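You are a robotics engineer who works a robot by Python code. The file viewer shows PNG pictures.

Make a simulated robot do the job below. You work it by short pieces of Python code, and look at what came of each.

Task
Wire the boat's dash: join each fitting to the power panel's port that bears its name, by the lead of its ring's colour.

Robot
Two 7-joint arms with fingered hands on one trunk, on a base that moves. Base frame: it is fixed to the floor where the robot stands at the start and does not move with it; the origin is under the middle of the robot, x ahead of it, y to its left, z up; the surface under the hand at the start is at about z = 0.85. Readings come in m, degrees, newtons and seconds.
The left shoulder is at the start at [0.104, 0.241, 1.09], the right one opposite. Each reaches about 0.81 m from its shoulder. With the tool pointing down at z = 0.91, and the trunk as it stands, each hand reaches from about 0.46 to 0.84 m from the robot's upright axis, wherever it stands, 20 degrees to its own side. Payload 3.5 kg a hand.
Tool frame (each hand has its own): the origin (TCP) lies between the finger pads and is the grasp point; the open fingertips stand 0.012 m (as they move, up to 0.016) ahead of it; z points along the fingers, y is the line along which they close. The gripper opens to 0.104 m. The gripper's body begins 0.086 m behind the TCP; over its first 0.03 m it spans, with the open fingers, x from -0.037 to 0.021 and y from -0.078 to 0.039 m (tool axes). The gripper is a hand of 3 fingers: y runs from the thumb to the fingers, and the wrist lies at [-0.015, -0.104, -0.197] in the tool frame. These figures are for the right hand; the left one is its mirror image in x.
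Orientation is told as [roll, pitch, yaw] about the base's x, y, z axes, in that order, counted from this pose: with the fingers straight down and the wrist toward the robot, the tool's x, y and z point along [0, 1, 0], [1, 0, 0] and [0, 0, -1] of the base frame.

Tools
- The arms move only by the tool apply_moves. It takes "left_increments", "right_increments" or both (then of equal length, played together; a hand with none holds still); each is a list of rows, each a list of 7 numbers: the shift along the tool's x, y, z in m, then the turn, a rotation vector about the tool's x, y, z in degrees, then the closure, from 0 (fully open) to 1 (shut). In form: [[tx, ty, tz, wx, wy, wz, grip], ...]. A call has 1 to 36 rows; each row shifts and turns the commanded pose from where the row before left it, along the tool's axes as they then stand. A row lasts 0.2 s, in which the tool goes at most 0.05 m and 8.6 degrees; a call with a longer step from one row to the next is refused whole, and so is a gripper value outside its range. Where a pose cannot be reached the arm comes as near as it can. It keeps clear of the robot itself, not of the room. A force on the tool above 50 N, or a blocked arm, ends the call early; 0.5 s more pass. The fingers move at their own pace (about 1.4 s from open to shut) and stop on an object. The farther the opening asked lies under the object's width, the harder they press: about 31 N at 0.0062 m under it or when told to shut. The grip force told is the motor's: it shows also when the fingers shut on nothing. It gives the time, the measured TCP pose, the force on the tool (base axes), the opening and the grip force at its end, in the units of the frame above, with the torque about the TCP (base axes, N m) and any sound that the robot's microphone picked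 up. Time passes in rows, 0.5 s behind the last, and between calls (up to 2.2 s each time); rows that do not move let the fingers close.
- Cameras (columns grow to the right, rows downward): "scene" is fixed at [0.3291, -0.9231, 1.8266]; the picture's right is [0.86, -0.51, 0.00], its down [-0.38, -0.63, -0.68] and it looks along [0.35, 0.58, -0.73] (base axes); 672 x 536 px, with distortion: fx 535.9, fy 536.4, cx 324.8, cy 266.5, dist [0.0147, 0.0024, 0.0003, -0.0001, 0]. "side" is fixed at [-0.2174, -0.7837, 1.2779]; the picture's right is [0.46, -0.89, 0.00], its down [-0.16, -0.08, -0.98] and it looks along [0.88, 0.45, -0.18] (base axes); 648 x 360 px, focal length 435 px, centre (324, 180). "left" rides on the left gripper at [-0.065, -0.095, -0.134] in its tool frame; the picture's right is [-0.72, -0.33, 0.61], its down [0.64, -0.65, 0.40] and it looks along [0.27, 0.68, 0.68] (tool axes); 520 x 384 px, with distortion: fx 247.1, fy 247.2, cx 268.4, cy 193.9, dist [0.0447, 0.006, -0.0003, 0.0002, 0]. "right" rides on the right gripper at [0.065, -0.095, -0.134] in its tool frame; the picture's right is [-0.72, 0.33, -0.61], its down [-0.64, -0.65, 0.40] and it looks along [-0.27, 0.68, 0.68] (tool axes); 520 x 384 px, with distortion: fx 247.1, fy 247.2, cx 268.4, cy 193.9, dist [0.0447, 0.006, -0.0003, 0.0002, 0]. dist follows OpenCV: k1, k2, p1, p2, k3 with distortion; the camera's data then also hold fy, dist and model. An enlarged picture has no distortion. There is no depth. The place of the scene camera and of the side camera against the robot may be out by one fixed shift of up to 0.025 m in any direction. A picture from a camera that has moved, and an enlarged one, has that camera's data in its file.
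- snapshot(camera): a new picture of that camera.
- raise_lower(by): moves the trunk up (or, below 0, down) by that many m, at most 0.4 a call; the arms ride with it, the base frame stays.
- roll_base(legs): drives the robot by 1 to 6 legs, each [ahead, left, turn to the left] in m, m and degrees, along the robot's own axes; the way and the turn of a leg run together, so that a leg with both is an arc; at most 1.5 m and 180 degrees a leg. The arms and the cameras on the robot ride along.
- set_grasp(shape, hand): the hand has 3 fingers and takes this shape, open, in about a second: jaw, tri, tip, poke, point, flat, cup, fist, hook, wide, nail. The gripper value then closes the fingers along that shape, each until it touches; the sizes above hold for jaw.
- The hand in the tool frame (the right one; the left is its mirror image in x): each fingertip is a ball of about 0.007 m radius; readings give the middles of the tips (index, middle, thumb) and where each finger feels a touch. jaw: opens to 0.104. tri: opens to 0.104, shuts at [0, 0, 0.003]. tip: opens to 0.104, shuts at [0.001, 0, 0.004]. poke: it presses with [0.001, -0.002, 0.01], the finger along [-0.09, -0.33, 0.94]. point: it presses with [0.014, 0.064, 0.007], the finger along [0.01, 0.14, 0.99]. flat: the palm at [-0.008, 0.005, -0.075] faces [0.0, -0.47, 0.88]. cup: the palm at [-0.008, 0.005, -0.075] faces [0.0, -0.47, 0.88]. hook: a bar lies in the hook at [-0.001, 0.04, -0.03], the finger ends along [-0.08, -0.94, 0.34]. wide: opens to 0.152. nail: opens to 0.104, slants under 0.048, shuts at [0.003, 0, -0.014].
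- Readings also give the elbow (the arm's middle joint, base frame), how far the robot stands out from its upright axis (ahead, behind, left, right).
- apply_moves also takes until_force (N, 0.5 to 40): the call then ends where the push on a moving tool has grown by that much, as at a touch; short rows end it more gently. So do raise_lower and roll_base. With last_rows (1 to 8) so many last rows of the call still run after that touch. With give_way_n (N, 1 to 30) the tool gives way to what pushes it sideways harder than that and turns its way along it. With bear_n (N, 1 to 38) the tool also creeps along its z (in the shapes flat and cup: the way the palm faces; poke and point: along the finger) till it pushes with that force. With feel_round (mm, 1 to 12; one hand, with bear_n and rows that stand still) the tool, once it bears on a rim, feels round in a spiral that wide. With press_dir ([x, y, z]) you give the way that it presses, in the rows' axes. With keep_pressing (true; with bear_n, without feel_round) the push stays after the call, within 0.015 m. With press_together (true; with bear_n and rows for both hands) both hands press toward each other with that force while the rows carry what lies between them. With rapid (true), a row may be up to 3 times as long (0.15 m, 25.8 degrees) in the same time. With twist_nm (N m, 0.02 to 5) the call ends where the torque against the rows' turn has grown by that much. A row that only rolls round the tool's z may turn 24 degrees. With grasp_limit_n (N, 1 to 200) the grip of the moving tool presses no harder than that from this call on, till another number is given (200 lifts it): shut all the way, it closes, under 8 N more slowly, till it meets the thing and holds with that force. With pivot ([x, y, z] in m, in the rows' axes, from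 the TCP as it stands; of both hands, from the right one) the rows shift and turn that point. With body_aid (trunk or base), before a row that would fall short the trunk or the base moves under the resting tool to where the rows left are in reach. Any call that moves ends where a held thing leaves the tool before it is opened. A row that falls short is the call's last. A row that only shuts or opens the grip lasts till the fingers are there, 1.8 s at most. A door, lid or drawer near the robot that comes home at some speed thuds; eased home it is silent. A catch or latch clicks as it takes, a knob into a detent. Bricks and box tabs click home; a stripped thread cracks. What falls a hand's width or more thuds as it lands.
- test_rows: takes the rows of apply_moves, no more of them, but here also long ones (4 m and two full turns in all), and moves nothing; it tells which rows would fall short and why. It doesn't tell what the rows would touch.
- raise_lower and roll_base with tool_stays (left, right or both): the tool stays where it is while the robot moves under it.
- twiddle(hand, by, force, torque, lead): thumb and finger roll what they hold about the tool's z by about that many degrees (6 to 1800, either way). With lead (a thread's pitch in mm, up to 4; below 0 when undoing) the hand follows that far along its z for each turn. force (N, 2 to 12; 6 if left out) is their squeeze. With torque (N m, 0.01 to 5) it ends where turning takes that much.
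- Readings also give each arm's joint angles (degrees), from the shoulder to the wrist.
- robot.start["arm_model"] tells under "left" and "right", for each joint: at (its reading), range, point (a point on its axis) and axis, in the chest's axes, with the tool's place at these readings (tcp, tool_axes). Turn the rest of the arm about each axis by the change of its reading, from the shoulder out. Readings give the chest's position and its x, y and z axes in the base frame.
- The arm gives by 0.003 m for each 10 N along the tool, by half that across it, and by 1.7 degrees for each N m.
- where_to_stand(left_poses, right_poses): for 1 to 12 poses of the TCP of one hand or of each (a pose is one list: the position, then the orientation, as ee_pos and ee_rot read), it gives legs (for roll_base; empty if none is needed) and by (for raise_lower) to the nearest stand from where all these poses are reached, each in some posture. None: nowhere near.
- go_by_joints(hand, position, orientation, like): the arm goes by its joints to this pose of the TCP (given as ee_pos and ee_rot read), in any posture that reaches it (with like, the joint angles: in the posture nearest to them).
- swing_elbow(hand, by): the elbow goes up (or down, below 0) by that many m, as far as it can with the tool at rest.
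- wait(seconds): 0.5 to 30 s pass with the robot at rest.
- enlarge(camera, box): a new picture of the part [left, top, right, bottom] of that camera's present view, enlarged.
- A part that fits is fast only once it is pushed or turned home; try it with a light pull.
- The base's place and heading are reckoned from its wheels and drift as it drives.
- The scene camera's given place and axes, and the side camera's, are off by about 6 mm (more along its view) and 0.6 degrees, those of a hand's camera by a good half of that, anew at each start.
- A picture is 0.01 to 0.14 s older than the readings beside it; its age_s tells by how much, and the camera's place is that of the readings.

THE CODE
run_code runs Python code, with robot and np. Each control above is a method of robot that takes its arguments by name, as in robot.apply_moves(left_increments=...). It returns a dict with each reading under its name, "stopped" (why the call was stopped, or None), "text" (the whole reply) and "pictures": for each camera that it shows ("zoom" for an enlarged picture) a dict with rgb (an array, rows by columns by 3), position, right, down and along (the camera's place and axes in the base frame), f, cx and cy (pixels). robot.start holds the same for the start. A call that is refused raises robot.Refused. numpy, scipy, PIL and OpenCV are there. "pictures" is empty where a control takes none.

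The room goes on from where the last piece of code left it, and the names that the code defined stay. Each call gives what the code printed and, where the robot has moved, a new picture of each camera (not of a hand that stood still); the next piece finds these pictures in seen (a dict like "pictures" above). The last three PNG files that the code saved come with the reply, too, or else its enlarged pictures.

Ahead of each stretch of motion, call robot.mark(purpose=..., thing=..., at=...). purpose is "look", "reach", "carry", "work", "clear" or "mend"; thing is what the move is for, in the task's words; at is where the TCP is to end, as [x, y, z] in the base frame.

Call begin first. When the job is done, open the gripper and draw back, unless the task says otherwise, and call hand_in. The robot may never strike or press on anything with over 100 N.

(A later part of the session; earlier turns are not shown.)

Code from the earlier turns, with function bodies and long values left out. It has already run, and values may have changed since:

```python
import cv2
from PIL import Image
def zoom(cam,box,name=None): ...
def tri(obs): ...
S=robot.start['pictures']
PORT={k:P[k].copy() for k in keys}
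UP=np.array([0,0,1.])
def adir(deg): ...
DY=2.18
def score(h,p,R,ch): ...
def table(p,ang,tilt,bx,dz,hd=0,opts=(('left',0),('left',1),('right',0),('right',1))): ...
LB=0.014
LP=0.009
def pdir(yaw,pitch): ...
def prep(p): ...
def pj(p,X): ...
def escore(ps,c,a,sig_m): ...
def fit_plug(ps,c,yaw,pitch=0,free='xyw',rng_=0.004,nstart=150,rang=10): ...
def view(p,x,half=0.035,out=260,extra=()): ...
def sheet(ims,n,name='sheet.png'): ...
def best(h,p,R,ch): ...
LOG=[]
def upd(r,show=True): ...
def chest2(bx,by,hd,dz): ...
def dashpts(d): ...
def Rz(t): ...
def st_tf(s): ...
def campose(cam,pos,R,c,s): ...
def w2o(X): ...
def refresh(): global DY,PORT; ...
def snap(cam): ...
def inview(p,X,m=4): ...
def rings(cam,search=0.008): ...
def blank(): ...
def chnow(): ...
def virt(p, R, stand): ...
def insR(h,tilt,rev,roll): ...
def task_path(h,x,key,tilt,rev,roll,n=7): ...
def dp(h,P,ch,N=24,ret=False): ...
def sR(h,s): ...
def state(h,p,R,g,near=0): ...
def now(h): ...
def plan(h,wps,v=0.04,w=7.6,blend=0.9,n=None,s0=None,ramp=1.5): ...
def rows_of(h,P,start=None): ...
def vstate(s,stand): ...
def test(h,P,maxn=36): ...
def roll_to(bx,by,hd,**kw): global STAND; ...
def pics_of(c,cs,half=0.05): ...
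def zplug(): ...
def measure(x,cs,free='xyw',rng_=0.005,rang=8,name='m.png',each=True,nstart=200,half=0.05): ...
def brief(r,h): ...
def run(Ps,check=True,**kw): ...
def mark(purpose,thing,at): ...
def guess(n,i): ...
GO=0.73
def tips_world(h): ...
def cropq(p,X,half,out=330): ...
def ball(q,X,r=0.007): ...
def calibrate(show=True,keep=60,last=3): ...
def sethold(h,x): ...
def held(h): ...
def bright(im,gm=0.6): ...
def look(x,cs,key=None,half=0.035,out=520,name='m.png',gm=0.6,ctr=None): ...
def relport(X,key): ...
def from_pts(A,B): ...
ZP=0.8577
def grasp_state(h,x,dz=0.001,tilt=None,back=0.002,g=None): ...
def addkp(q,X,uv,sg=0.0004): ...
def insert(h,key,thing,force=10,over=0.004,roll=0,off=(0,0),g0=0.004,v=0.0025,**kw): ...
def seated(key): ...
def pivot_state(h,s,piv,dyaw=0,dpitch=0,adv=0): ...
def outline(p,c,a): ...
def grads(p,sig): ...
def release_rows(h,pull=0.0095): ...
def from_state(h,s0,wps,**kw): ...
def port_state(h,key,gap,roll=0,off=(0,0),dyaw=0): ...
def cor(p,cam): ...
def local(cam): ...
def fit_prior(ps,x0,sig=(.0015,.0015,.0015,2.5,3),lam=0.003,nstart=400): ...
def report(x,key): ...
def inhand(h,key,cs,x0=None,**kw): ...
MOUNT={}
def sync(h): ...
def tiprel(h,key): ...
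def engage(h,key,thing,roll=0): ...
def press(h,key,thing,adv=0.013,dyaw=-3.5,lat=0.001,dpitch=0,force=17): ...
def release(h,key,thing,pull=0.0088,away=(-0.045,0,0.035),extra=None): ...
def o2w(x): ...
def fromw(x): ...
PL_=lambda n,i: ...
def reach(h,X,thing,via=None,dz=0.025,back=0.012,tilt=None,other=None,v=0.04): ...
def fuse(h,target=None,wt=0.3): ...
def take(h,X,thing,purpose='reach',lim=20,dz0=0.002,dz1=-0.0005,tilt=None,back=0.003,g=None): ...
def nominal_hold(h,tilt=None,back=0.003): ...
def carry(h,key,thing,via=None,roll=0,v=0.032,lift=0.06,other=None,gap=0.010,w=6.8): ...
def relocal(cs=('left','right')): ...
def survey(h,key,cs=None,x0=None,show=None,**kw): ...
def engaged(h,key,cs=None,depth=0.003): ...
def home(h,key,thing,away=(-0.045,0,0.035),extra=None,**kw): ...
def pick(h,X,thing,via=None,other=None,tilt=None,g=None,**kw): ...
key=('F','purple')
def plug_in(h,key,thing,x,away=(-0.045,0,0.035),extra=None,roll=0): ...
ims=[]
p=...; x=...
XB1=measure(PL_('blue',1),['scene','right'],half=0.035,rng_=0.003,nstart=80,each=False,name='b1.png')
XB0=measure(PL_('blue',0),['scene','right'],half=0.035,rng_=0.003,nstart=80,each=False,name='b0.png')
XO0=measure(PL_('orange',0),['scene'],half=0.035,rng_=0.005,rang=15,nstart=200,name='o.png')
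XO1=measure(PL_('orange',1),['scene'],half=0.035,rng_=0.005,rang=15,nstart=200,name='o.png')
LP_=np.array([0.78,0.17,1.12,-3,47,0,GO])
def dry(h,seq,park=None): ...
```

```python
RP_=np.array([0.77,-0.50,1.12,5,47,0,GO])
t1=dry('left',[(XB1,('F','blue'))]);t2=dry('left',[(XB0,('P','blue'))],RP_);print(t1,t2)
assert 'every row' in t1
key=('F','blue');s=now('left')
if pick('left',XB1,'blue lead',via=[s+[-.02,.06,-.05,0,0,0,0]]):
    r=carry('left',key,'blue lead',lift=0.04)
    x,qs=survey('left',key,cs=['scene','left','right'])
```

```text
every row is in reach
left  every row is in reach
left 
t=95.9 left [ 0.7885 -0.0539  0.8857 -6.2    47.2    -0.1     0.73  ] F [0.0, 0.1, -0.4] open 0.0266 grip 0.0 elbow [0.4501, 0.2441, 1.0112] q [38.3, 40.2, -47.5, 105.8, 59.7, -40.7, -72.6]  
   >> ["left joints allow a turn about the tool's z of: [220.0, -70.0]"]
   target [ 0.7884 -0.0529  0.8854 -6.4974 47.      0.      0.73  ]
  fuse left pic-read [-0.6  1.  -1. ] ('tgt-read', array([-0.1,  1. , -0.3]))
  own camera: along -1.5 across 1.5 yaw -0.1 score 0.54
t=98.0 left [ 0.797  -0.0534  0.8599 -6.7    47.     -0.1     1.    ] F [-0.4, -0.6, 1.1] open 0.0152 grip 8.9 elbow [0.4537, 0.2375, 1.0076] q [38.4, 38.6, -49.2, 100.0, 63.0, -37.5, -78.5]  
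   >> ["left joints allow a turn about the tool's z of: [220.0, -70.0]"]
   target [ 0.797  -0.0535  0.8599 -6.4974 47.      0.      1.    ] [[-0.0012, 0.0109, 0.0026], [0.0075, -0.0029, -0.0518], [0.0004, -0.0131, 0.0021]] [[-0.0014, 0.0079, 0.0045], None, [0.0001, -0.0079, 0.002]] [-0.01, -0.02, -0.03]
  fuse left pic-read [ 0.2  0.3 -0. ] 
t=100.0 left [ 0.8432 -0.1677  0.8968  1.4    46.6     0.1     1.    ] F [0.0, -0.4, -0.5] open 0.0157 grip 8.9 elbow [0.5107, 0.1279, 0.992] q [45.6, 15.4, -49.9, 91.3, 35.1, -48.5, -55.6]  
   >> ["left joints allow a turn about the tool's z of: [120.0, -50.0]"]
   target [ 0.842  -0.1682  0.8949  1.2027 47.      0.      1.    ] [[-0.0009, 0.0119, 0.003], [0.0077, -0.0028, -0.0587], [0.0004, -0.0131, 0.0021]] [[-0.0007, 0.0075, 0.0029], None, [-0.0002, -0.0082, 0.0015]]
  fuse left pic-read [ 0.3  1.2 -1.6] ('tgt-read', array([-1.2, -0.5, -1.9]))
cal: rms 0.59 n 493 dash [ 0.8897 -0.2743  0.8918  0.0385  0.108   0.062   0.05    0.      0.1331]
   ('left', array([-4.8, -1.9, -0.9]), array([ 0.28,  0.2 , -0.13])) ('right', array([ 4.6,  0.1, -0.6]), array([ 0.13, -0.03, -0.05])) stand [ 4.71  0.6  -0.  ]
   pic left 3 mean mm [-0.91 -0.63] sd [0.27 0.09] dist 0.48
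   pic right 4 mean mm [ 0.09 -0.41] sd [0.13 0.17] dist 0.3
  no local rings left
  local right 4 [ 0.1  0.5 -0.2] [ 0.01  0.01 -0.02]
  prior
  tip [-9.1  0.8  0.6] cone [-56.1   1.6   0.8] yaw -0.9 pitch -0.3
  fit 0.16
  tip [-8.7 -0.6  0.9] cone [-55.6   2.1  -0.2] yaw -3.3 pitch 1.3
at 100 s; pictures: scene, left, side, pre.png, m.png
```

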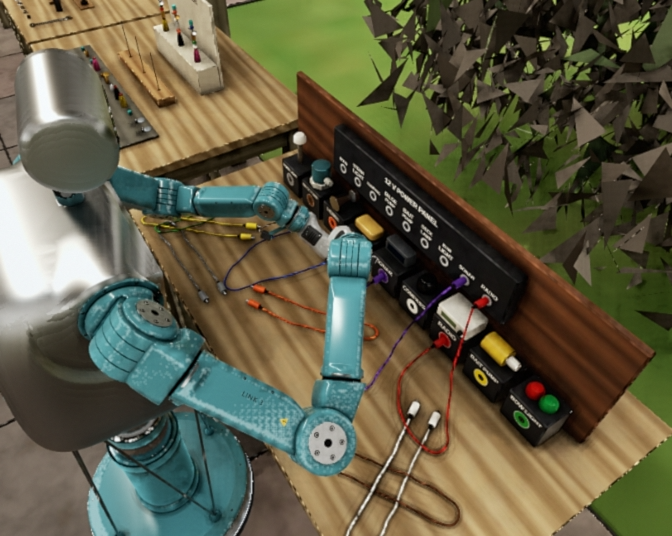

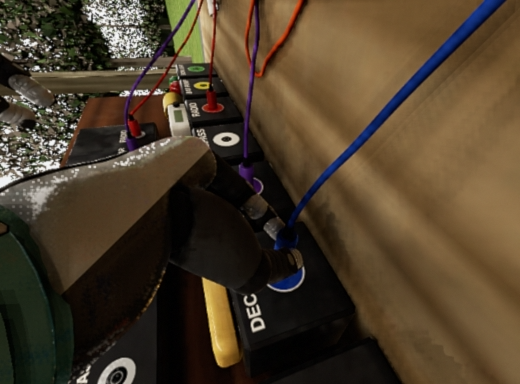

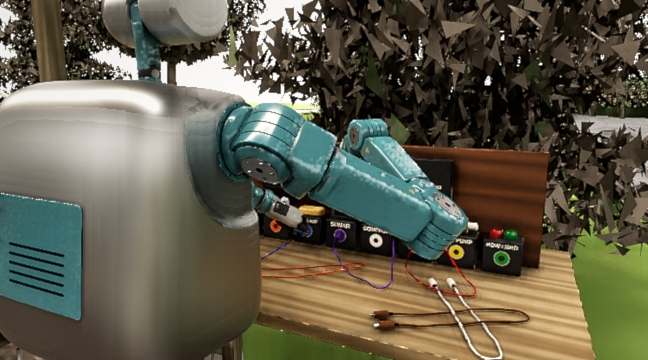

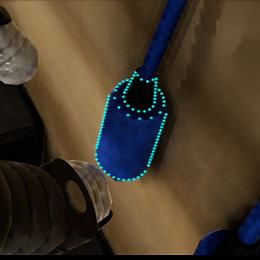

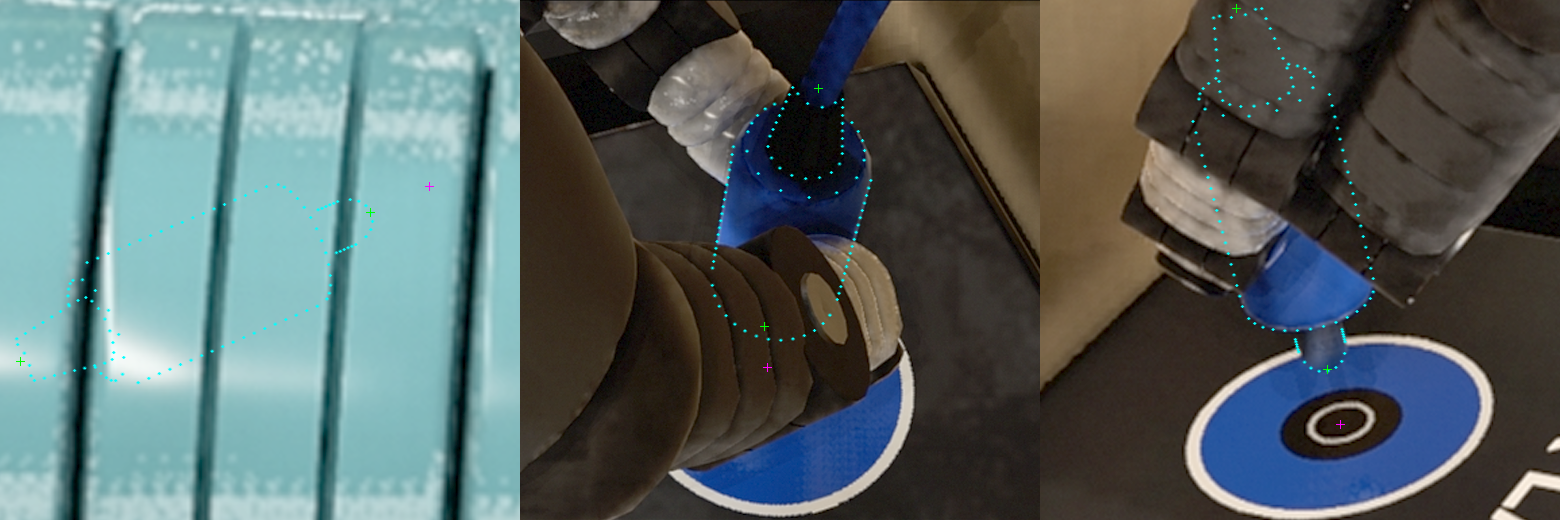

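```python
def blend(h,x,wt=0.75,wy=0.35,wp=0.7):
    x0=held(h);tip=lambda y:y[:3]+pdir(y[3],y[4])*(LB+LP)
    t=wt*tip(x)+(1-wt)*tip(x0);yaw=wy*x[3]+(1-wy)*x0[3];pi=wp*x[4]+(1-wp)*x0[4]
    return np.r_[t-pdir(yaw,pi)*(LB+LP),yaw,pi]
def plug_in(h,key,thing,x,away=(-0.045,0,0.035),extra=None,roll=0):
    x=blend(h,x);report(x,key);sethold(h,x)
    r=engage(h,key,thing,roll)
    if r['stopped']: print('ENGAGE STOPPED');return False
    return home(h,key,thing,adv=0.0135,dyaw=-2.3 if h=='left' else -0.6,lat=0.0008 if h=='left' else 0.0004,away=away,extra=extra)
def seatcheck(key,cs=('scene','left','right')):
    x0=seated(key);ps=pics_of(x0[:3],cs,0.03);ims=[]
    for p in ps:
        q=cropq(p,x0[:3],0.03,300);im=bright(q['rgb'])
        for u in outline(q,x0[:3],adir(DY))[0]-.5: cv2.circle(im,(int(u[0]*16),int(u[1]*16)),10,(0,255,255),-1,cv2.LINE_AA,4)
        ims.append(im)
    sheet(ims,len(ims),'seat.png')
fuse('left');x,qs=survey('left',key)
ok=plug_in('left',key,'blue lead',x,away=(-0.04,0.02,0.05))
seatcheck(key)
XB0=measure(XB0,['right'],half=0.035,rng_=0.008,rang=20,nstart=400,name='b0.png')
```

```text
fuse left pic-read [ 0.3  1.2 -0.4] 
cal: rms 0.60 n 501 dash [ 0.8898 -0.2743  0.8918  0.0386  0.108   0.062   0.05    0.      0.1331]
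   ('left', array([-4.8, -1.9, -0.9]), array([ 0.28,  0.2 , -0.12])) ('right', array([ 4.6,  0.1, -0.5]), array([ 0.13, -0.03, -0.05])) stand [4.75 0.52 0.  ]
   pic right 4 mean mm [ 0.11 -0.44] sd [0.13 0.17] dist 0.3
   pic left 4 mean mm [-0.6  -0.65] sd [0.44 0.21] dist 0.4
  local left 4 [-0.1 -0.9 -0.2] [-0.1 -0.  -0. ]
  local right 4 [ 0.1  0.5 -0.2] [ 0.01  0.01 -0.01]
  prior
  tip [-9.   1.4  0.4] cone [-56.    2.1   0.6] yaw -0.9 pitch -0.3
  fit 0.20
  tip [-9.  -0.6  1.2] cone [-55.9   1.1  -0.1] yaw -2.2 pitch 1.6
  tip [-9.  -0.1  1. ] cone [-56.    1.    0.2] yaw -1.3 pitch 1.0
t=102.1 left [ 0.8557 -0.1682  0.8952  1.4    46.     -0.1     1.    ] F [-2.3, 0.7, 0.7] open 0.0141 grip 19.3 elbow [0.519, 0.1212, 0.9994] q [47.5, 14.5, -50.0, 87.4, 37.9, -47.5, -57.6]  
   >> ["left joints allow a turn about the tool's z of: [120.0, -50.0]"]
tip rel. port [ 3.5 -2.   0.5] [[-0.0015, 0.0114, 0.0024], [0.0077, -0.0028, -0.0587], [-0.0011, -0.0134, 0.0015]] [0.02, -0.02, -0.03]
t=103.8 left [ 0.8636 -0.1668  0.8944 -1.2    45.7     0.1     1.    ] F [-14.2, 1.0, 2.3] open 0.0132 grip 20.1 elbow [0.5307, 0.1244, 1.0081] q [50.1, 14.7, -50.9, 83.5, 44.5, -46.0, -63.2]  
   >> ["left joints allow a turn about the tool's z of: [120.0, -50.0]"]
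[0.02, 0.05, -0.03] [[-0.0037, 0.01, 0.0036], [0.0077, -0.0028, -0.0587], [-0.0053, -0.0101, 0.0016]]
NO SNAP
  all ['right'] [ 0.8161 -0.0104  0.8577 14.5513  0.    ] 0.18
at 104 s; pictures: scene, left, side, m.png, seat.png, b0.png
```

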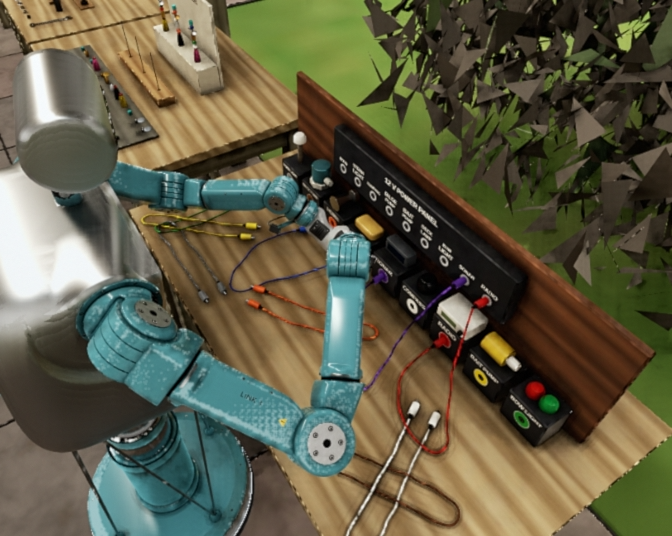

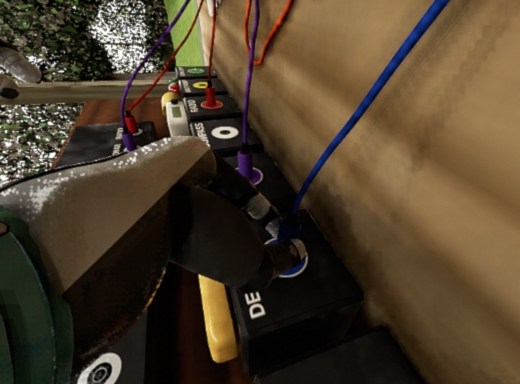

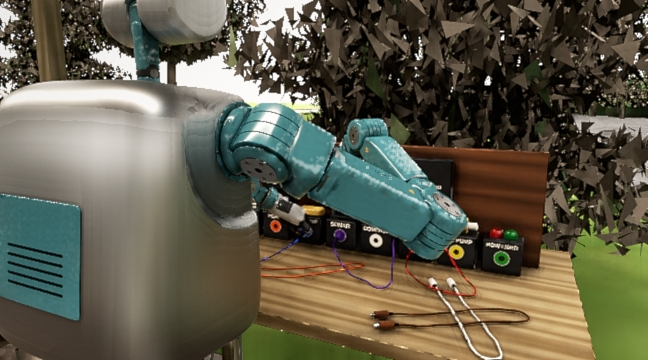

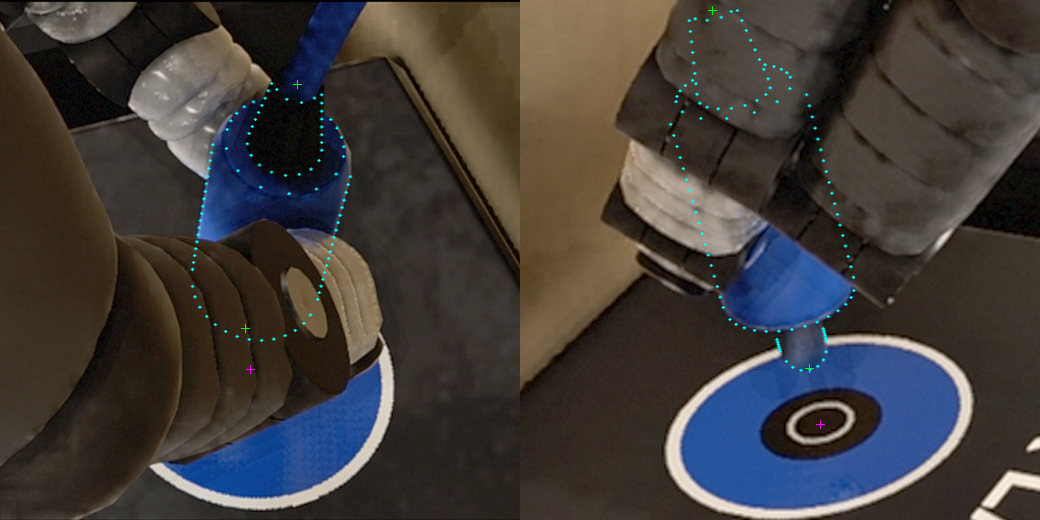

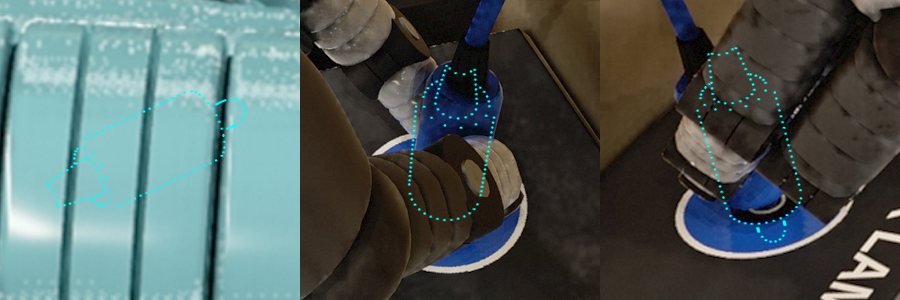

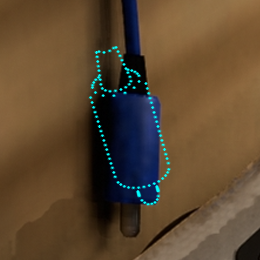

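```python
relocal();print(LOG[-1].get('left_touch'))
x0=seated(key);x0[:3]-=adir(DY)*0.006
qs=look(x0,['left','right'],key,half=0.035,out=700)
```

```text
cal: rms 0.62 n 513 dash [ 0.8898 -0.2743  0.8918  0.0386  0.108   0.062   0.0499  0.      0.1331]
   ('left', array([-4.8, -1.9, -0.9]), array([ 0.28,  0.21, -0.13])) ('right', array([ 4.7,  0.1, -0.6]), array([ 0.14, -0.03, -0.04])) stand [ 4.68  0.42 -0.  ]
   pic left 3 mean mm [ 0.12 -1.38] sd [0.21 0.27] dist 0.47
   pic right 3 mean mm [0.07 0.89] sd [0.26 0.14] dist 0.28
  local left 3 [-0.3 -0.1 -0.5] [-0.03  0.04 -0.1 ]
  local right 3 [-0.2 -0.6  0.4] [-0.03 -0.05 -0.03]
[[-0.0034, 0.0094, 0.0029], None, [-0.0059, -0.006, 0.0018]]
at 104 s; pictures: m.png
```

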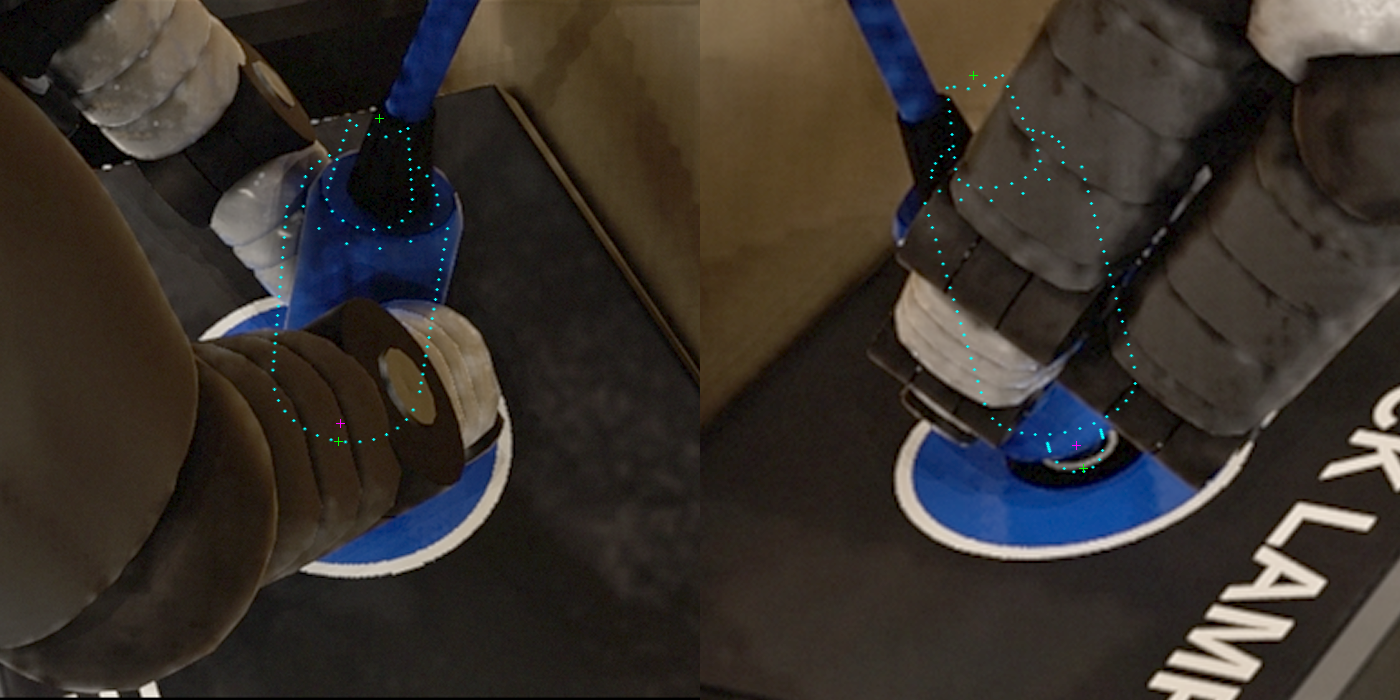

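```python
B,e2=tri([(qs['right'],921-700,108),(qs['left'],410,110)]);rb=relport(B,key);print(rb,e2)
print('yaw',np.degrees(np.arctan2(-rb[1],-rb[0])),'pitch',np.degrees(np.arctan2(-rb[2],-rb[0])),'depth',47-np.linalg.norm(rb))
print([relport(t,key).round(1) for t in tips_world('left')])
```

```text
[-41.3303  -2.8366  -4.5839] [0.00011514732695335385, 0.00011514732695350895]
yaw 3.9261683001799947 pitch 6.328734206949274 depth 5.3196227832281835
[array([-17.9,  -9.4,  -2.6]), array([-53.7,   5.5,  49.1]), array([-19.2,  10.8,  -2.3])]
at 104 s; pictures: none, as the robot has not moved
```

```python
s=now('left');L=np.cross(UP,adir(DY))
m=pivot_state('left',s,PORT[key],dyaw=-2.5,dpitch=-3.5);m[:3]+=UP*0.0016+L*0.0005
e=m.copy();e[:3]+=adir(DY)*0.004+UP*0.0003
P=plan('left',[m,e],v=0.0015,w=1.5,blend=0.3,ramp=1)
mark('mend','blue lead',e);r=run({'left':P},until_force=8);print(r['left_fingertips'],r['left_torque'])
if 'snap' in r['text']:
    F=-np.array(r['left_wrist_force'])@adir(DY)
    r=release('left',key,'blue lead',pull=float(np.clip(F*0.0005+0.0012,0.003,0.011)),away=(-0.04,0.02,0.05));fuse('left')
seatcheck(key,['left','right'])
```

```text
t=105.3 left [ 0.8688 -0.166   0.8984 -3.9    41.9    -0.5     1.    ] F [-12.2, -0.1, 1.5] open 0.0132 grip 20.4 elbow [0.5416, 0.1221, 1.0206] q [53.4, 14.6, -50.9, 79.4, 53.8, -48.1, -68.6]  
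   >> ["left joints allow a turn about the tool's z of: [130.0, -60.0]", 'heard: snap']
[[-0.001, 0.0098, 0.0035], [0.0077, -0.0028, -0.0587], [-0.0053, -0.0101, 0.0016]] [-0.02, 0.06, -0.07]
t=107.9 left [ 0.8267 -0.1462  0.9472 -3.5    42.4    -0.5     0.73  ] F [0.5, 0.1, -0.7] open 0.0277 grip 0.0 elbow [0.527, 0.1604, 1.0188] q [51.4, 21.9, -48.7, 98.7, 49.7, -56.8, -57.3]  
   >> ["left joints allow a turn about the tool's z of: [210.0, -60.0]"]
  fuse left pic-read [-0.7  0.7 -0.8]
at 108 s; pictures: scene, left, side, seat.png
```

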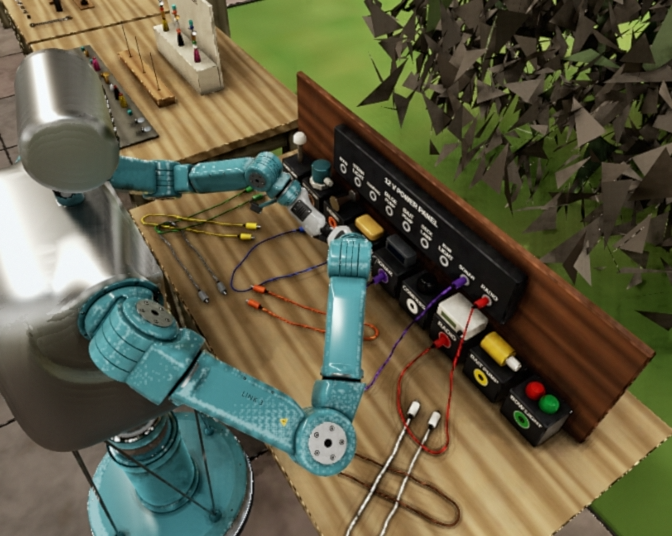

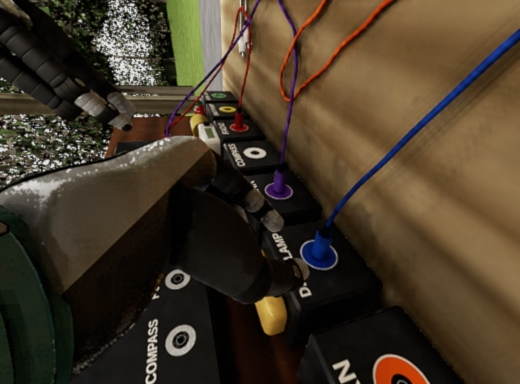

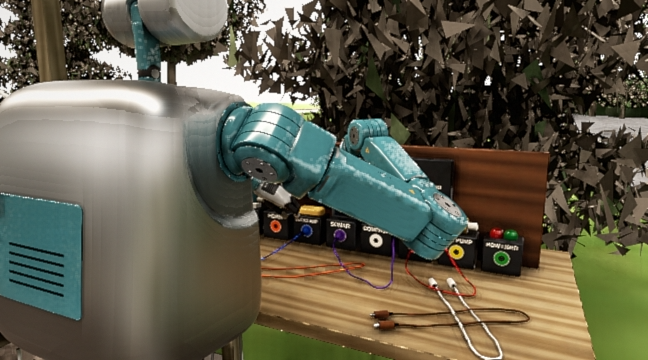

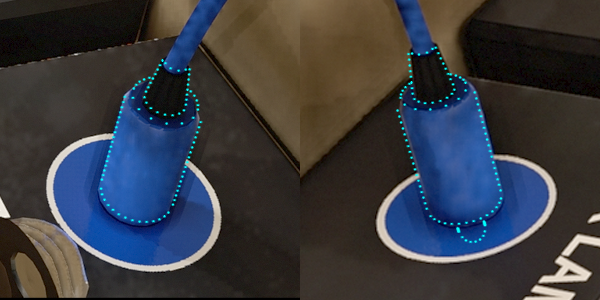

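```python
relocal()
def depth(key,cs):
    x0=seated(key);ps=pics_of(x0[:3],cs,0.03);x,s=fit_prior(ps,x0,sig=(.0015,.001,.001,3,3),lam=0.001);print(key,[p['cam'] for p in ps],round(s,2),end='');report(x,key);return x
depth(key,['left','right'])
ims=[]
for p in pics_of([0.82,-0.015,ZP],['scene','right'],0.06): ims.append(cropq(p,np.array([0.82,-0.015,ZP]),0.06,400)['rgb'])
sheet(ims,2,'s.png')
XB0=measure([0.822,-0.018,ZP,-8,0],['right'],half=0.04,rng_=0.008,rang=15,nstart=600,name='b0.png')
```

```text
cal: rms 0.62 n 529 dash [ 0.8897 -0.2743  0.8918  0.0384  0.108   0.062   0.0499  0.      0.1331]
   ('left', array([-4.8, -1.9, -0.9]), array([ 0.27,  0.2 , -0.13])) ('right', array([ 4.6,  0.1, -0.6]), array([ 0.14, -0.03, -0.05])) stand [ 4.61  0.37 -0.01]
   pic left 5 mean mm [ 0.75 -0.78] sd [0.34 0.19] dist 0.42
   pic right 3 mean mm [-0.37  0.08] sd [0.11 0.05] dist 0.28
  local left 5 [-0.2 -0.  -0.2] [ 0.09 -0.01 -0.07]
  local right 3 [-0.2 -0.3 -0.2] [ 0.02  0.02 -0.01]
('F', 'blue') ['left', 'right'] 0.39  tip [ 9.1 -0.1  0.1] cone [-37.9   0.4  -0. ] yaw -0.6 pitch 0.1
  all ['right'] [  0.822   -0.0108   0.8577 -18.18     0.    ] 0.38
at 108 s; pictures: s.png, b0.png
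```

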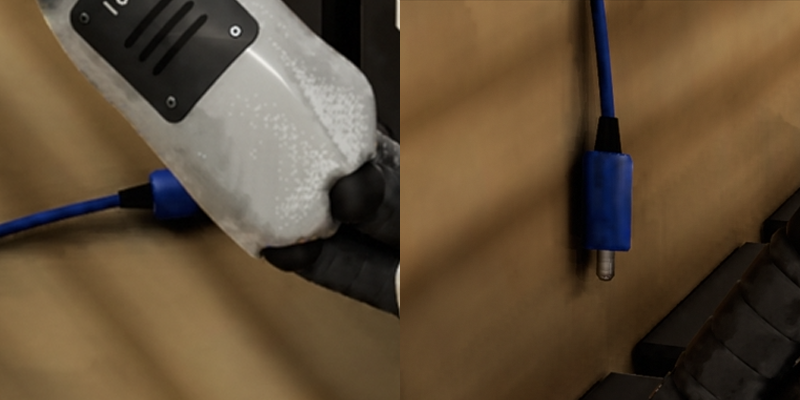

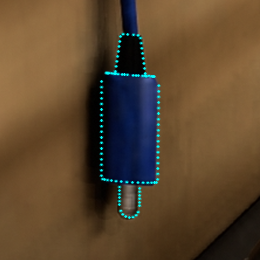

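```python
MASK_L=np.array([(0,185),(110,145),(195,135),(215,150),(283,212),(312,262),(303,288),(245,303),(170,265),(60,335),(0,350)],np.float32)
MASK={'left':MASK_L,'right':np.c_[537-MASK_L[:,0],MASK_L[:,1]].astype(np.float32)}
def camat(h,s):
    R=sR(h,s);Rc=MOUNT[h][1]@R.T;q=dict(S[h]);q={k:v for k,v in q.items() if not k.startswith('_')}
    q['position']=s[:3]+R@MOUNT[h][0];q['right'],q['down'],q['along']=Rc;q['cam']=h;return q
def vis(h,s,key):
    q=camat(h,np.array(s,float));m=1e9
    for X in(PORT[key],PORT[key]-adir(DY)*0.035):
        uv=inview(q,X,12)
        if uv is None: return -99
        m=min(m,-cv2.pointPolygonTest(MASK[h],(float(uv[0]),float(uv[1])),True))
    return round(m)
key=('P','blue')
for s in([0.77,-0.50,1.12,5,47,0,GO],[0.79,-0.53,1.12,0,47,0,GO],[0.79,-0.53,1.14,0,47,0,GO],[0.79,-0.55,1.12,-5,50,0,GO],[0.80,-0.53,1.13,5,52,0,GO]): print(s,vis('right',s,key))
```

```text
[0.77, -0.5, 1.12, 5, 47, 0, 0.73] 1
[0.79, -0.53, 1.12, 0, 47, 0, 0.73] 14
[0.79, -0.53, 1.14, 0, 47, 0, 0.73] 23
[0.79, -0.55, 1.12, -5, 50, 0, 0.73] 30
[0.8, -0.53, 1.13, 5, 52, 0, 0.73] 24
at 108 s; pictures: none, as the robot has not moved
```

```python
RP_=np.array([0.79,-0.53,1.14,0,47,0,GO])
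def press(h,key,thing,adv=0.0135,dyaw=0,lat=0,dpitch=0,up=0,force=17):
    s=now(h);m=pivot_state(h,s,PORT[key],dyaw=dyaw*.8,dpitch=dpitch*.9,adv=adv*.35);e=pivot_state(h,s,PORT[key],dyaw=dyaw,dpitch=dpitch,adv=adv)
    L=np.cross(UP,adir(DY))*lat+UP*up;m[:3]+=L*.7;e[:3]+=L
    P=plan(h,[m,e],v=0.0025,w=1.5,blend=0.3,ramp=1)
    mark('work',thing,s+np.r_[adir(DY)*.006,0,0,0,0]);r=run({h:P},until_force=force);print(r[h+'_torque'],r[h+'_fingertips']);return r
FF={'left':dict(dyaw=-2.3,lat=0.0008,up=0.0012),'right':dict(dyaw=1.2,lat=-0.0004,up=0.0006)}
def plug_in(h,key,thing,x,away=(-0.045,0,0.035),extra=None,roll=0,cs=None):
    x=blend(h,x);report(x,key);sethold(h,x)
    r=engage(h,key,thing,roll)
    if r['stopped']: print('ENGAGE STOPPED');return False
    y,qs=engaged(h,key,cs);tp=relport(y[:3]+pdir(y[3],y[4])*(LB+LP),key)
    if np.hypot(tp[1],tp[2])>1.6 or tp[0]<1.2: print('NOT SURE');return False
    f=FF[h];cy=float(np.clip(-0.6*(y[3]-DY),-3,3));cp=float(np.clip(-0.7*y[4],-3,3))
    return home(h,key,thing,dyaw=f['dyaw']+cy,dpitch=cp,lat=f['lat'],up=f['up'],away=away,extra=extra)
s=now('left')
if pick('left',XB0,'blue lead',via=[s+[-.02,.05,.0,-3,2,0,0]],other=[RP_]):
    g=now('left')
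    r=carry('left',key,'blue lead',lift=0.05,via=[np.array([0.80,-0.12,0.99,-5,47,0,1])])
    x,qs=survey('left',key,show=['scene','left','right'])
```

```text
t=109.9 left [  0.8056  -0.0063   0.8857 -18.2     47.       0.3      0.73  ] F [0.3, 0.5, -0.1] open 0.0276 grip 0.0 elbow [0.46, 0.2504, 1.0262] q [40.5, 41.4, -40.6, 92.7, 89.4, -50.7, -108.0]  
   >> ["left joints allow a turn about the tool's z of: [210.0, -100.0]", "right joints allow a turn about the tool's z of: [100.0, -220.0]"]
t=109.9 right [ 0.7888 -0.5322  1.1436  0.2    47.2     0.2     0.73  ] F [0.1, 0.7, -0.7] open 0.0324 grip 0.1 elbow [0.4217, -0.7037, 1.1503] q [43.6, 71.7, -9.2, 105.1, -76.5, 67.8, 97.3]  
   >> ["left joints allow a turn about the tool's z of: [210.0, -100.0]", "right joints allow a turn about the tool's z of: [100.0, -220.0]"]
   target [  0.8078  -0.0069   0.8854 -18.18    47.       0.       0.73  ]
  fuse left pic-read [-0.3 -0.2  0.3] ('tgt-read', array([ 2.2, -0.6, -0.3]))
  fuse right pic-read [ 0.  -0.3  1. ] 
  own camera: along -0.2 across -1.0 yaw -1.7 score 0.53
t=113.1 left [  0.8172  -0.0102   0.8616 -18.2     46.9      0.5      1.    ] F [0.8, 1.5, 2.3] open 0.0138 grip 19.7 elbow [0.4666, 0.2354, 1.0145] q [40.5, 37.9, -41.1, 86.7, 89.7, -49.9, -112.8]  
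   >> ["left joints allow a turn about the tool's z of: [210.0, -100.0]"]
   target [  0.8162  -0.0099   0.8599 -18.18    47.       0.       1.    ] [[-0.0019, 0.0111, 0.0029], [0.0083, -0.0031, -0.0577], [-0.0001, -0.0125, 0.002]] [[-0.0018, 0.0083, 0.0041], None, [-0.001, -0.0068, 0.0029]] [-0.03, -0.04, 0.02]
  fuse left pic-read [ 0.1  0.2 -0.9] 
t=116.8 left [ 0.8983 -0.3367  1.0282  0.9    46.9    -0.3     1.    ] F [-0.4, 1.0, -0.2] open 0.0113 grip 9.5 elbow [0.6006, -0.008, 1.1402] q [80.3, -10.2, -68.6, 56.6, 45.9, -45.1, -40.7]  
   >> ["left joints allow a turn about the tool's z of: [30.0, -60.0]"]
   target [ 0.8986 -0.336   1.028   1.2068 47.      0.      1.    ] [[-0.0021, 0.011, 0.0037], [0.0082, -0.002, -0.0596], [0.0005, -0.0122, 0.0026]] [[-0.0026, 0.0063, 0.0044], None, [-0.0022, -0.0071, 0.0036]]
  fuse left pic-read [-0.7  1.  -0.9] ('tgt-read', array([ 0.3,  0.7, -0.2]))
cal: rms 0.63 n 549 dash [ 0.8896 -0.2744  0.8918  0.0381  0.108   0.062   0.0499  0.      0.1331]
   ('left', array([-4.7, -1.8, -0.9]), array([ 0.25,  0.21, -0.15])) ('right', array([ 4.6,  0. , -0.6]), array([ 0.16, -0.03, -0.05])) stand [4.51 0.28 0.  ]
   pic left 3 mean mm [-0.51  0.38] sd [0.13 0.2 ] dist 0.26
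   pic right 7 mean mm [-0.75  0.25] sd [0.07 0.16] dist 0.52
  no local rings left
  no local rings right
  prior
  tip [-10.4  -0.2  -0.2] cone [-57.4   0.8  -0.1] yaw -1.2 pitch -0.1
  fit 0.20
  tip [-11.5   0.2  -0.1] cone [-58.4   1.3  -3.8] yaw -1.3 pitch 4.5
at 117 s; pictures: scene, right, left, side, pre.png, m.png
```

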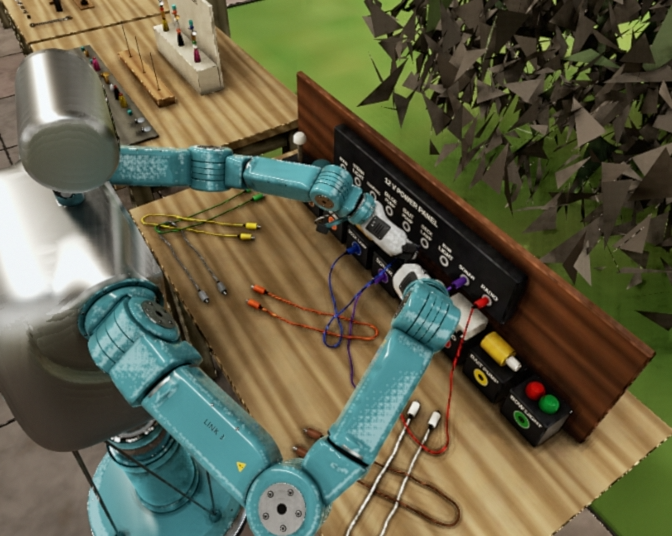

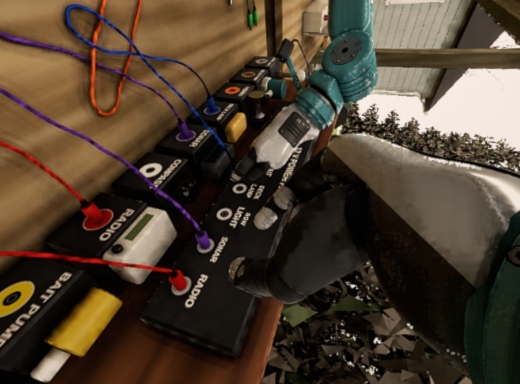

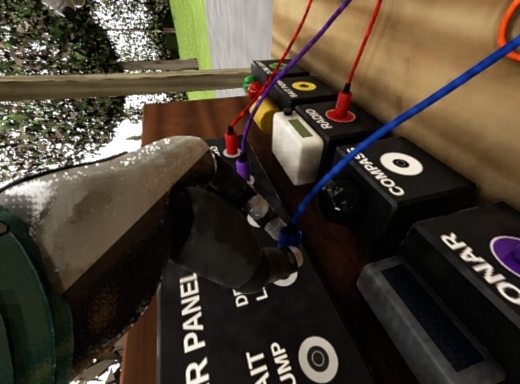

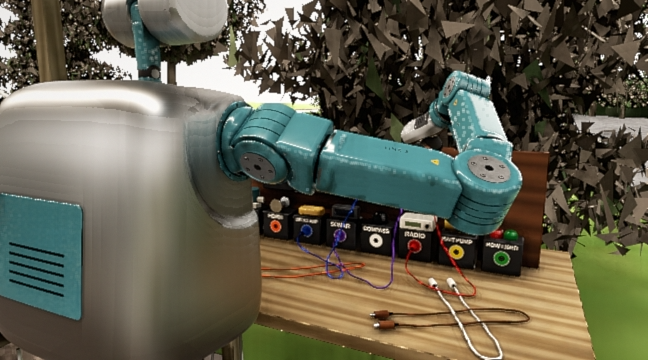

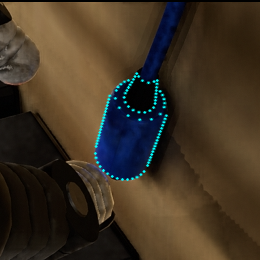

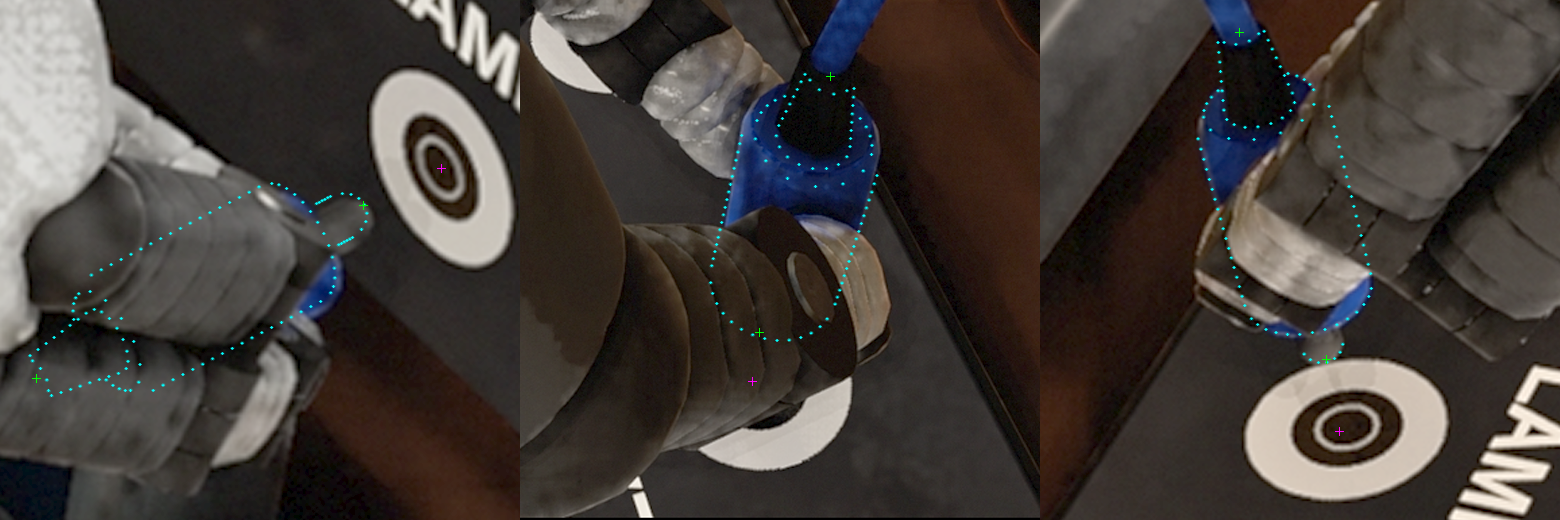

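```python
def survey(h,key,cs=None,x0=None,show=None,**kw):
    cs=['left','right'] if cs is None else cs;hc=[c for c in cs if c in('left','right')]
    for it in range(4):
        before=[snap(c)['raw'][0] for c in hc];relocal(hc)
        if all(np.allclose(snap(c)['raw'][0],b,atol=1e-5) for c,b in zip(hc,before)): break
    x=inhand(h,key,cs,x0=x0,**kw);qs=look(x,cs if show is None else show,key,half=0.03);return x,qs
fuse('left');x,qs=survey('left',key,cs=['scene','left','right'])
```

```text
fuse left pic-read [-0.7  0.5 -0.4] 
cal: rms 0.63 n 569 dash [ 0.8894 -0.2744  0.8918  0.0379  0.108   0.062   0.0499  0.      0.133 ]
   ('left', array([-4.7, -1.7, -0.8]), array([ 0.23,  0.21, -0.16])) ('right', array([ 4.6, -0.1, -0.5]), array([ 0.17, -0.02, -0.06])) stand [4.43 0.22 0.01]
   pic left 3 mean mm [-0.43  0.33] sd [0.12 0.17] dist 0.26
   pic right 7 mean mm [-0.83  0.16] sd [0.07 0.15] dist 0.52
  local left 3 [ 0.4 -0.1  0.2] [ 0.03 -0.05 -0.02]
  local right 7 [ 0.2 -0.5 -0.2] [-0.02  0.06  0.  ]
  prior
  tip [-10.7   0.1  -0.4] cone [-57.7   1.   -0.3] yaw -1.2 pitch -0.1
  fit 0.20
  tip [-11.9  -0.1  -0.6] cone [-58.8  -0.3  -3.7] yaw 0.2 pitch 3.8
at 117 s; pictures: m.png
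```

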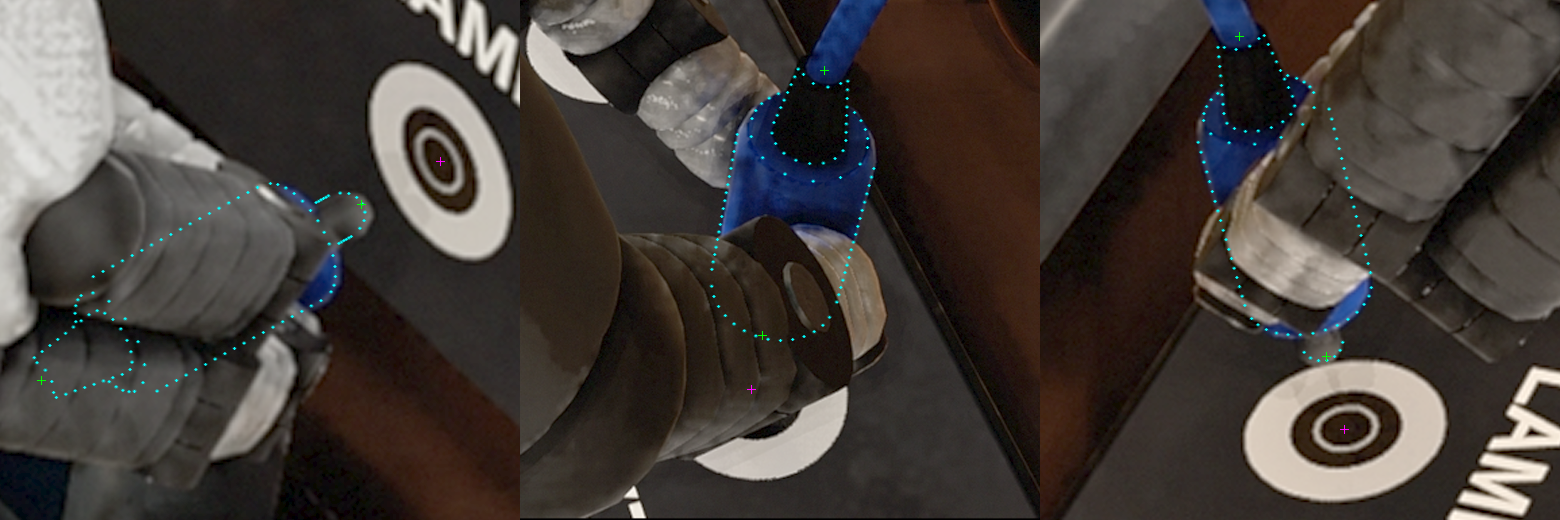

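```python
for s in([0.78,0.17,1.12,-3,47,0,GO],[0.79,0.18,1.14,3,47,0,GO],[0.78,0.19,1.14,5,50,0,GO]): print(s,vis('left',s,('P','orange')),vis('left',s,('F','orange')))
LP_=np.array([0.78,0.19,1.14,5,50,0,GO])
_blend=blend
def blend(h,x,wt=0.85,wy=0.4,wp=0.85): return _blend(h,x,wt,wy,wp)
ok=plug_in('left',key,'blue lead',x,away=(-0.06,0.03,0.06),extra=[LP_],cs=['scene','left','right'])
if ok: relocal(['right']);depth(key,['scene','right']);seatcheck(key,['scene','right'])
```

```text
[0.78, 0.17, 1.12, -3, 47, 0, 0.73] 11 86
[0.79, 0.18, 1.14, 3, 47, 0, 0.73] 33 109
[0.78, 0.19, 1.14, 5, 50, 0, 0.73] 39 116
  tip [-11.7  -0.1  -0.6] cone [-58.6   0.4  -3.2] yaw -0.6 pitch 3.2
t=119.3 left [ 0.913  -0.3337  1.0326  0.5    43.6    -0.2     1.    ] F [-0.3, -0.2, 0.0] open 0.0016 grip 0.0 elbow [0.6022, -0.0213, 1.173] q [87.2, -12.2, -76.5, 45.9, 63.2, -40.0, -46.5] STOP stopped in row 7 (left hand): the held thing left the tool; the commanded pose is now the measured one
   >> ["left joints allow a turn about the tool's z of: [10.0, -90.0]", 'stopped in row 7 (left hand): the held thing left the tool; the commanded pose is now the measured one']
tip rel. port [3.4 1.2 2.9] [[-0.0008, 0.0083, 0.0039], [0.0091, -0.0035, -0.0476], [0.0007, -0.0082, 0.0029]] [-0.04, -0.03, -0.01]
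ENGAGE STOPPED
at 119 s; pictures: scene, left, side
```

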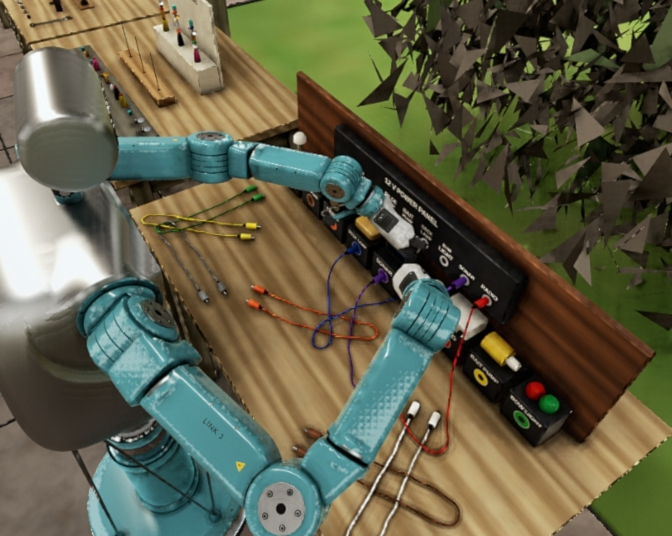

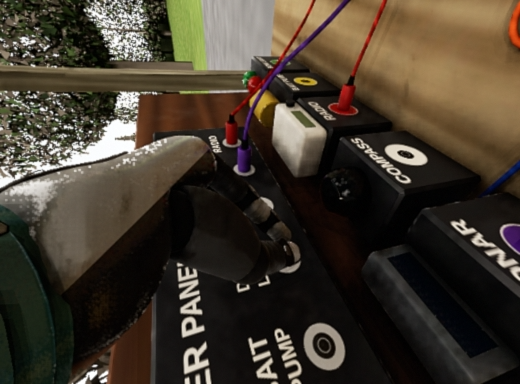

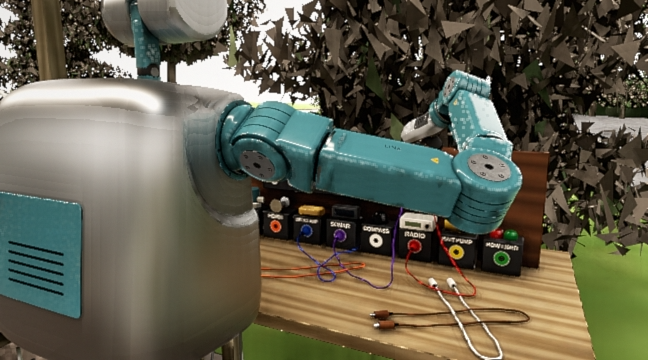

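```python
print(LOG[-1]['text'])
p=zoom('scene',[300,220,460,370]);Image.fromarray(p['rgb']).save('s.png')
p=zoom('side',[290,180,440,300]);Image.fromarray(p['rgb']).save('s2.png')
q=robot.snapshot(camera='right')['pictures']['right'];Image.fromarray(cv2.resize(bright(q['rgb'],0.8),None,fx=1.7,fy=1.7)).save('s3.png')
```

```text
time: 119.3
left_ee_pos: [0.913, -0.3337, 1.0326]
left_ee_rot: [43.6, -0.2, -89.5]
left_wrist_force: [-0.3, -0.2, 0.0]
left_torque: [-0.04, -0.03, -0.01]
left_opening: 0.0016
left_grip_force: 0.0
left_shape: tip
left_fingertips: [[-0.0008, 0.0083, 0.0039], [0.0091, -0.0035, -0.0476], [0.0007, -0.0082, 0.0029]]
left_joint angles: [87.2, -12.2, -76.5, 45.9, 63.2, -40.0, -46.5]
left_elbow: [0.6022, -0.0213, 1.173]
right_ee_pos: [0.7891, -0.532, 1.144]
right_ee_rot: [-47.0, -0.2, 90.1]
right_wrist_force: [-1.2, -0.5, 0.3]
right_torque: [0.01, 0.01, -0.02]
right_opening: 0.0324
right_grip_force: 0.1
right_shape: tip
right_fingertips: [[0.0012, 0.0226, 0.0042], [-0.0093, -0.0039, -0.0476], [-0.0006, -0.0222, 0.003]]
right_joint angles: [43.0, 71.7, -9.2, 105.2, -76.7, 67.5, 97.2]
right_elbow: [0.4192, -0.7033, 1.1498]
left joints allow a turn about the tool's z of: [10.0, -90.0]
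trunk travel left (down, up): [-0.311, 0.444]
robot x, y, heading: [0.2591, -0.1819, 2.1]
stands out: [0.664, 0.24, 0.303, 0.594]
chest position: [0.3029, -0.1808, 1.2165]
chest axes: [[0.9923, 0.035, -0.1191], [-0.0352, 0.9994, 0.0], [0.119, 0.0042, 0.9929]]
stopped in row 7 (left hand): the held thing left the tool; the commanded pose is now the measured one
at 119 s; pictures: s.png, s2.png, s3.png
```

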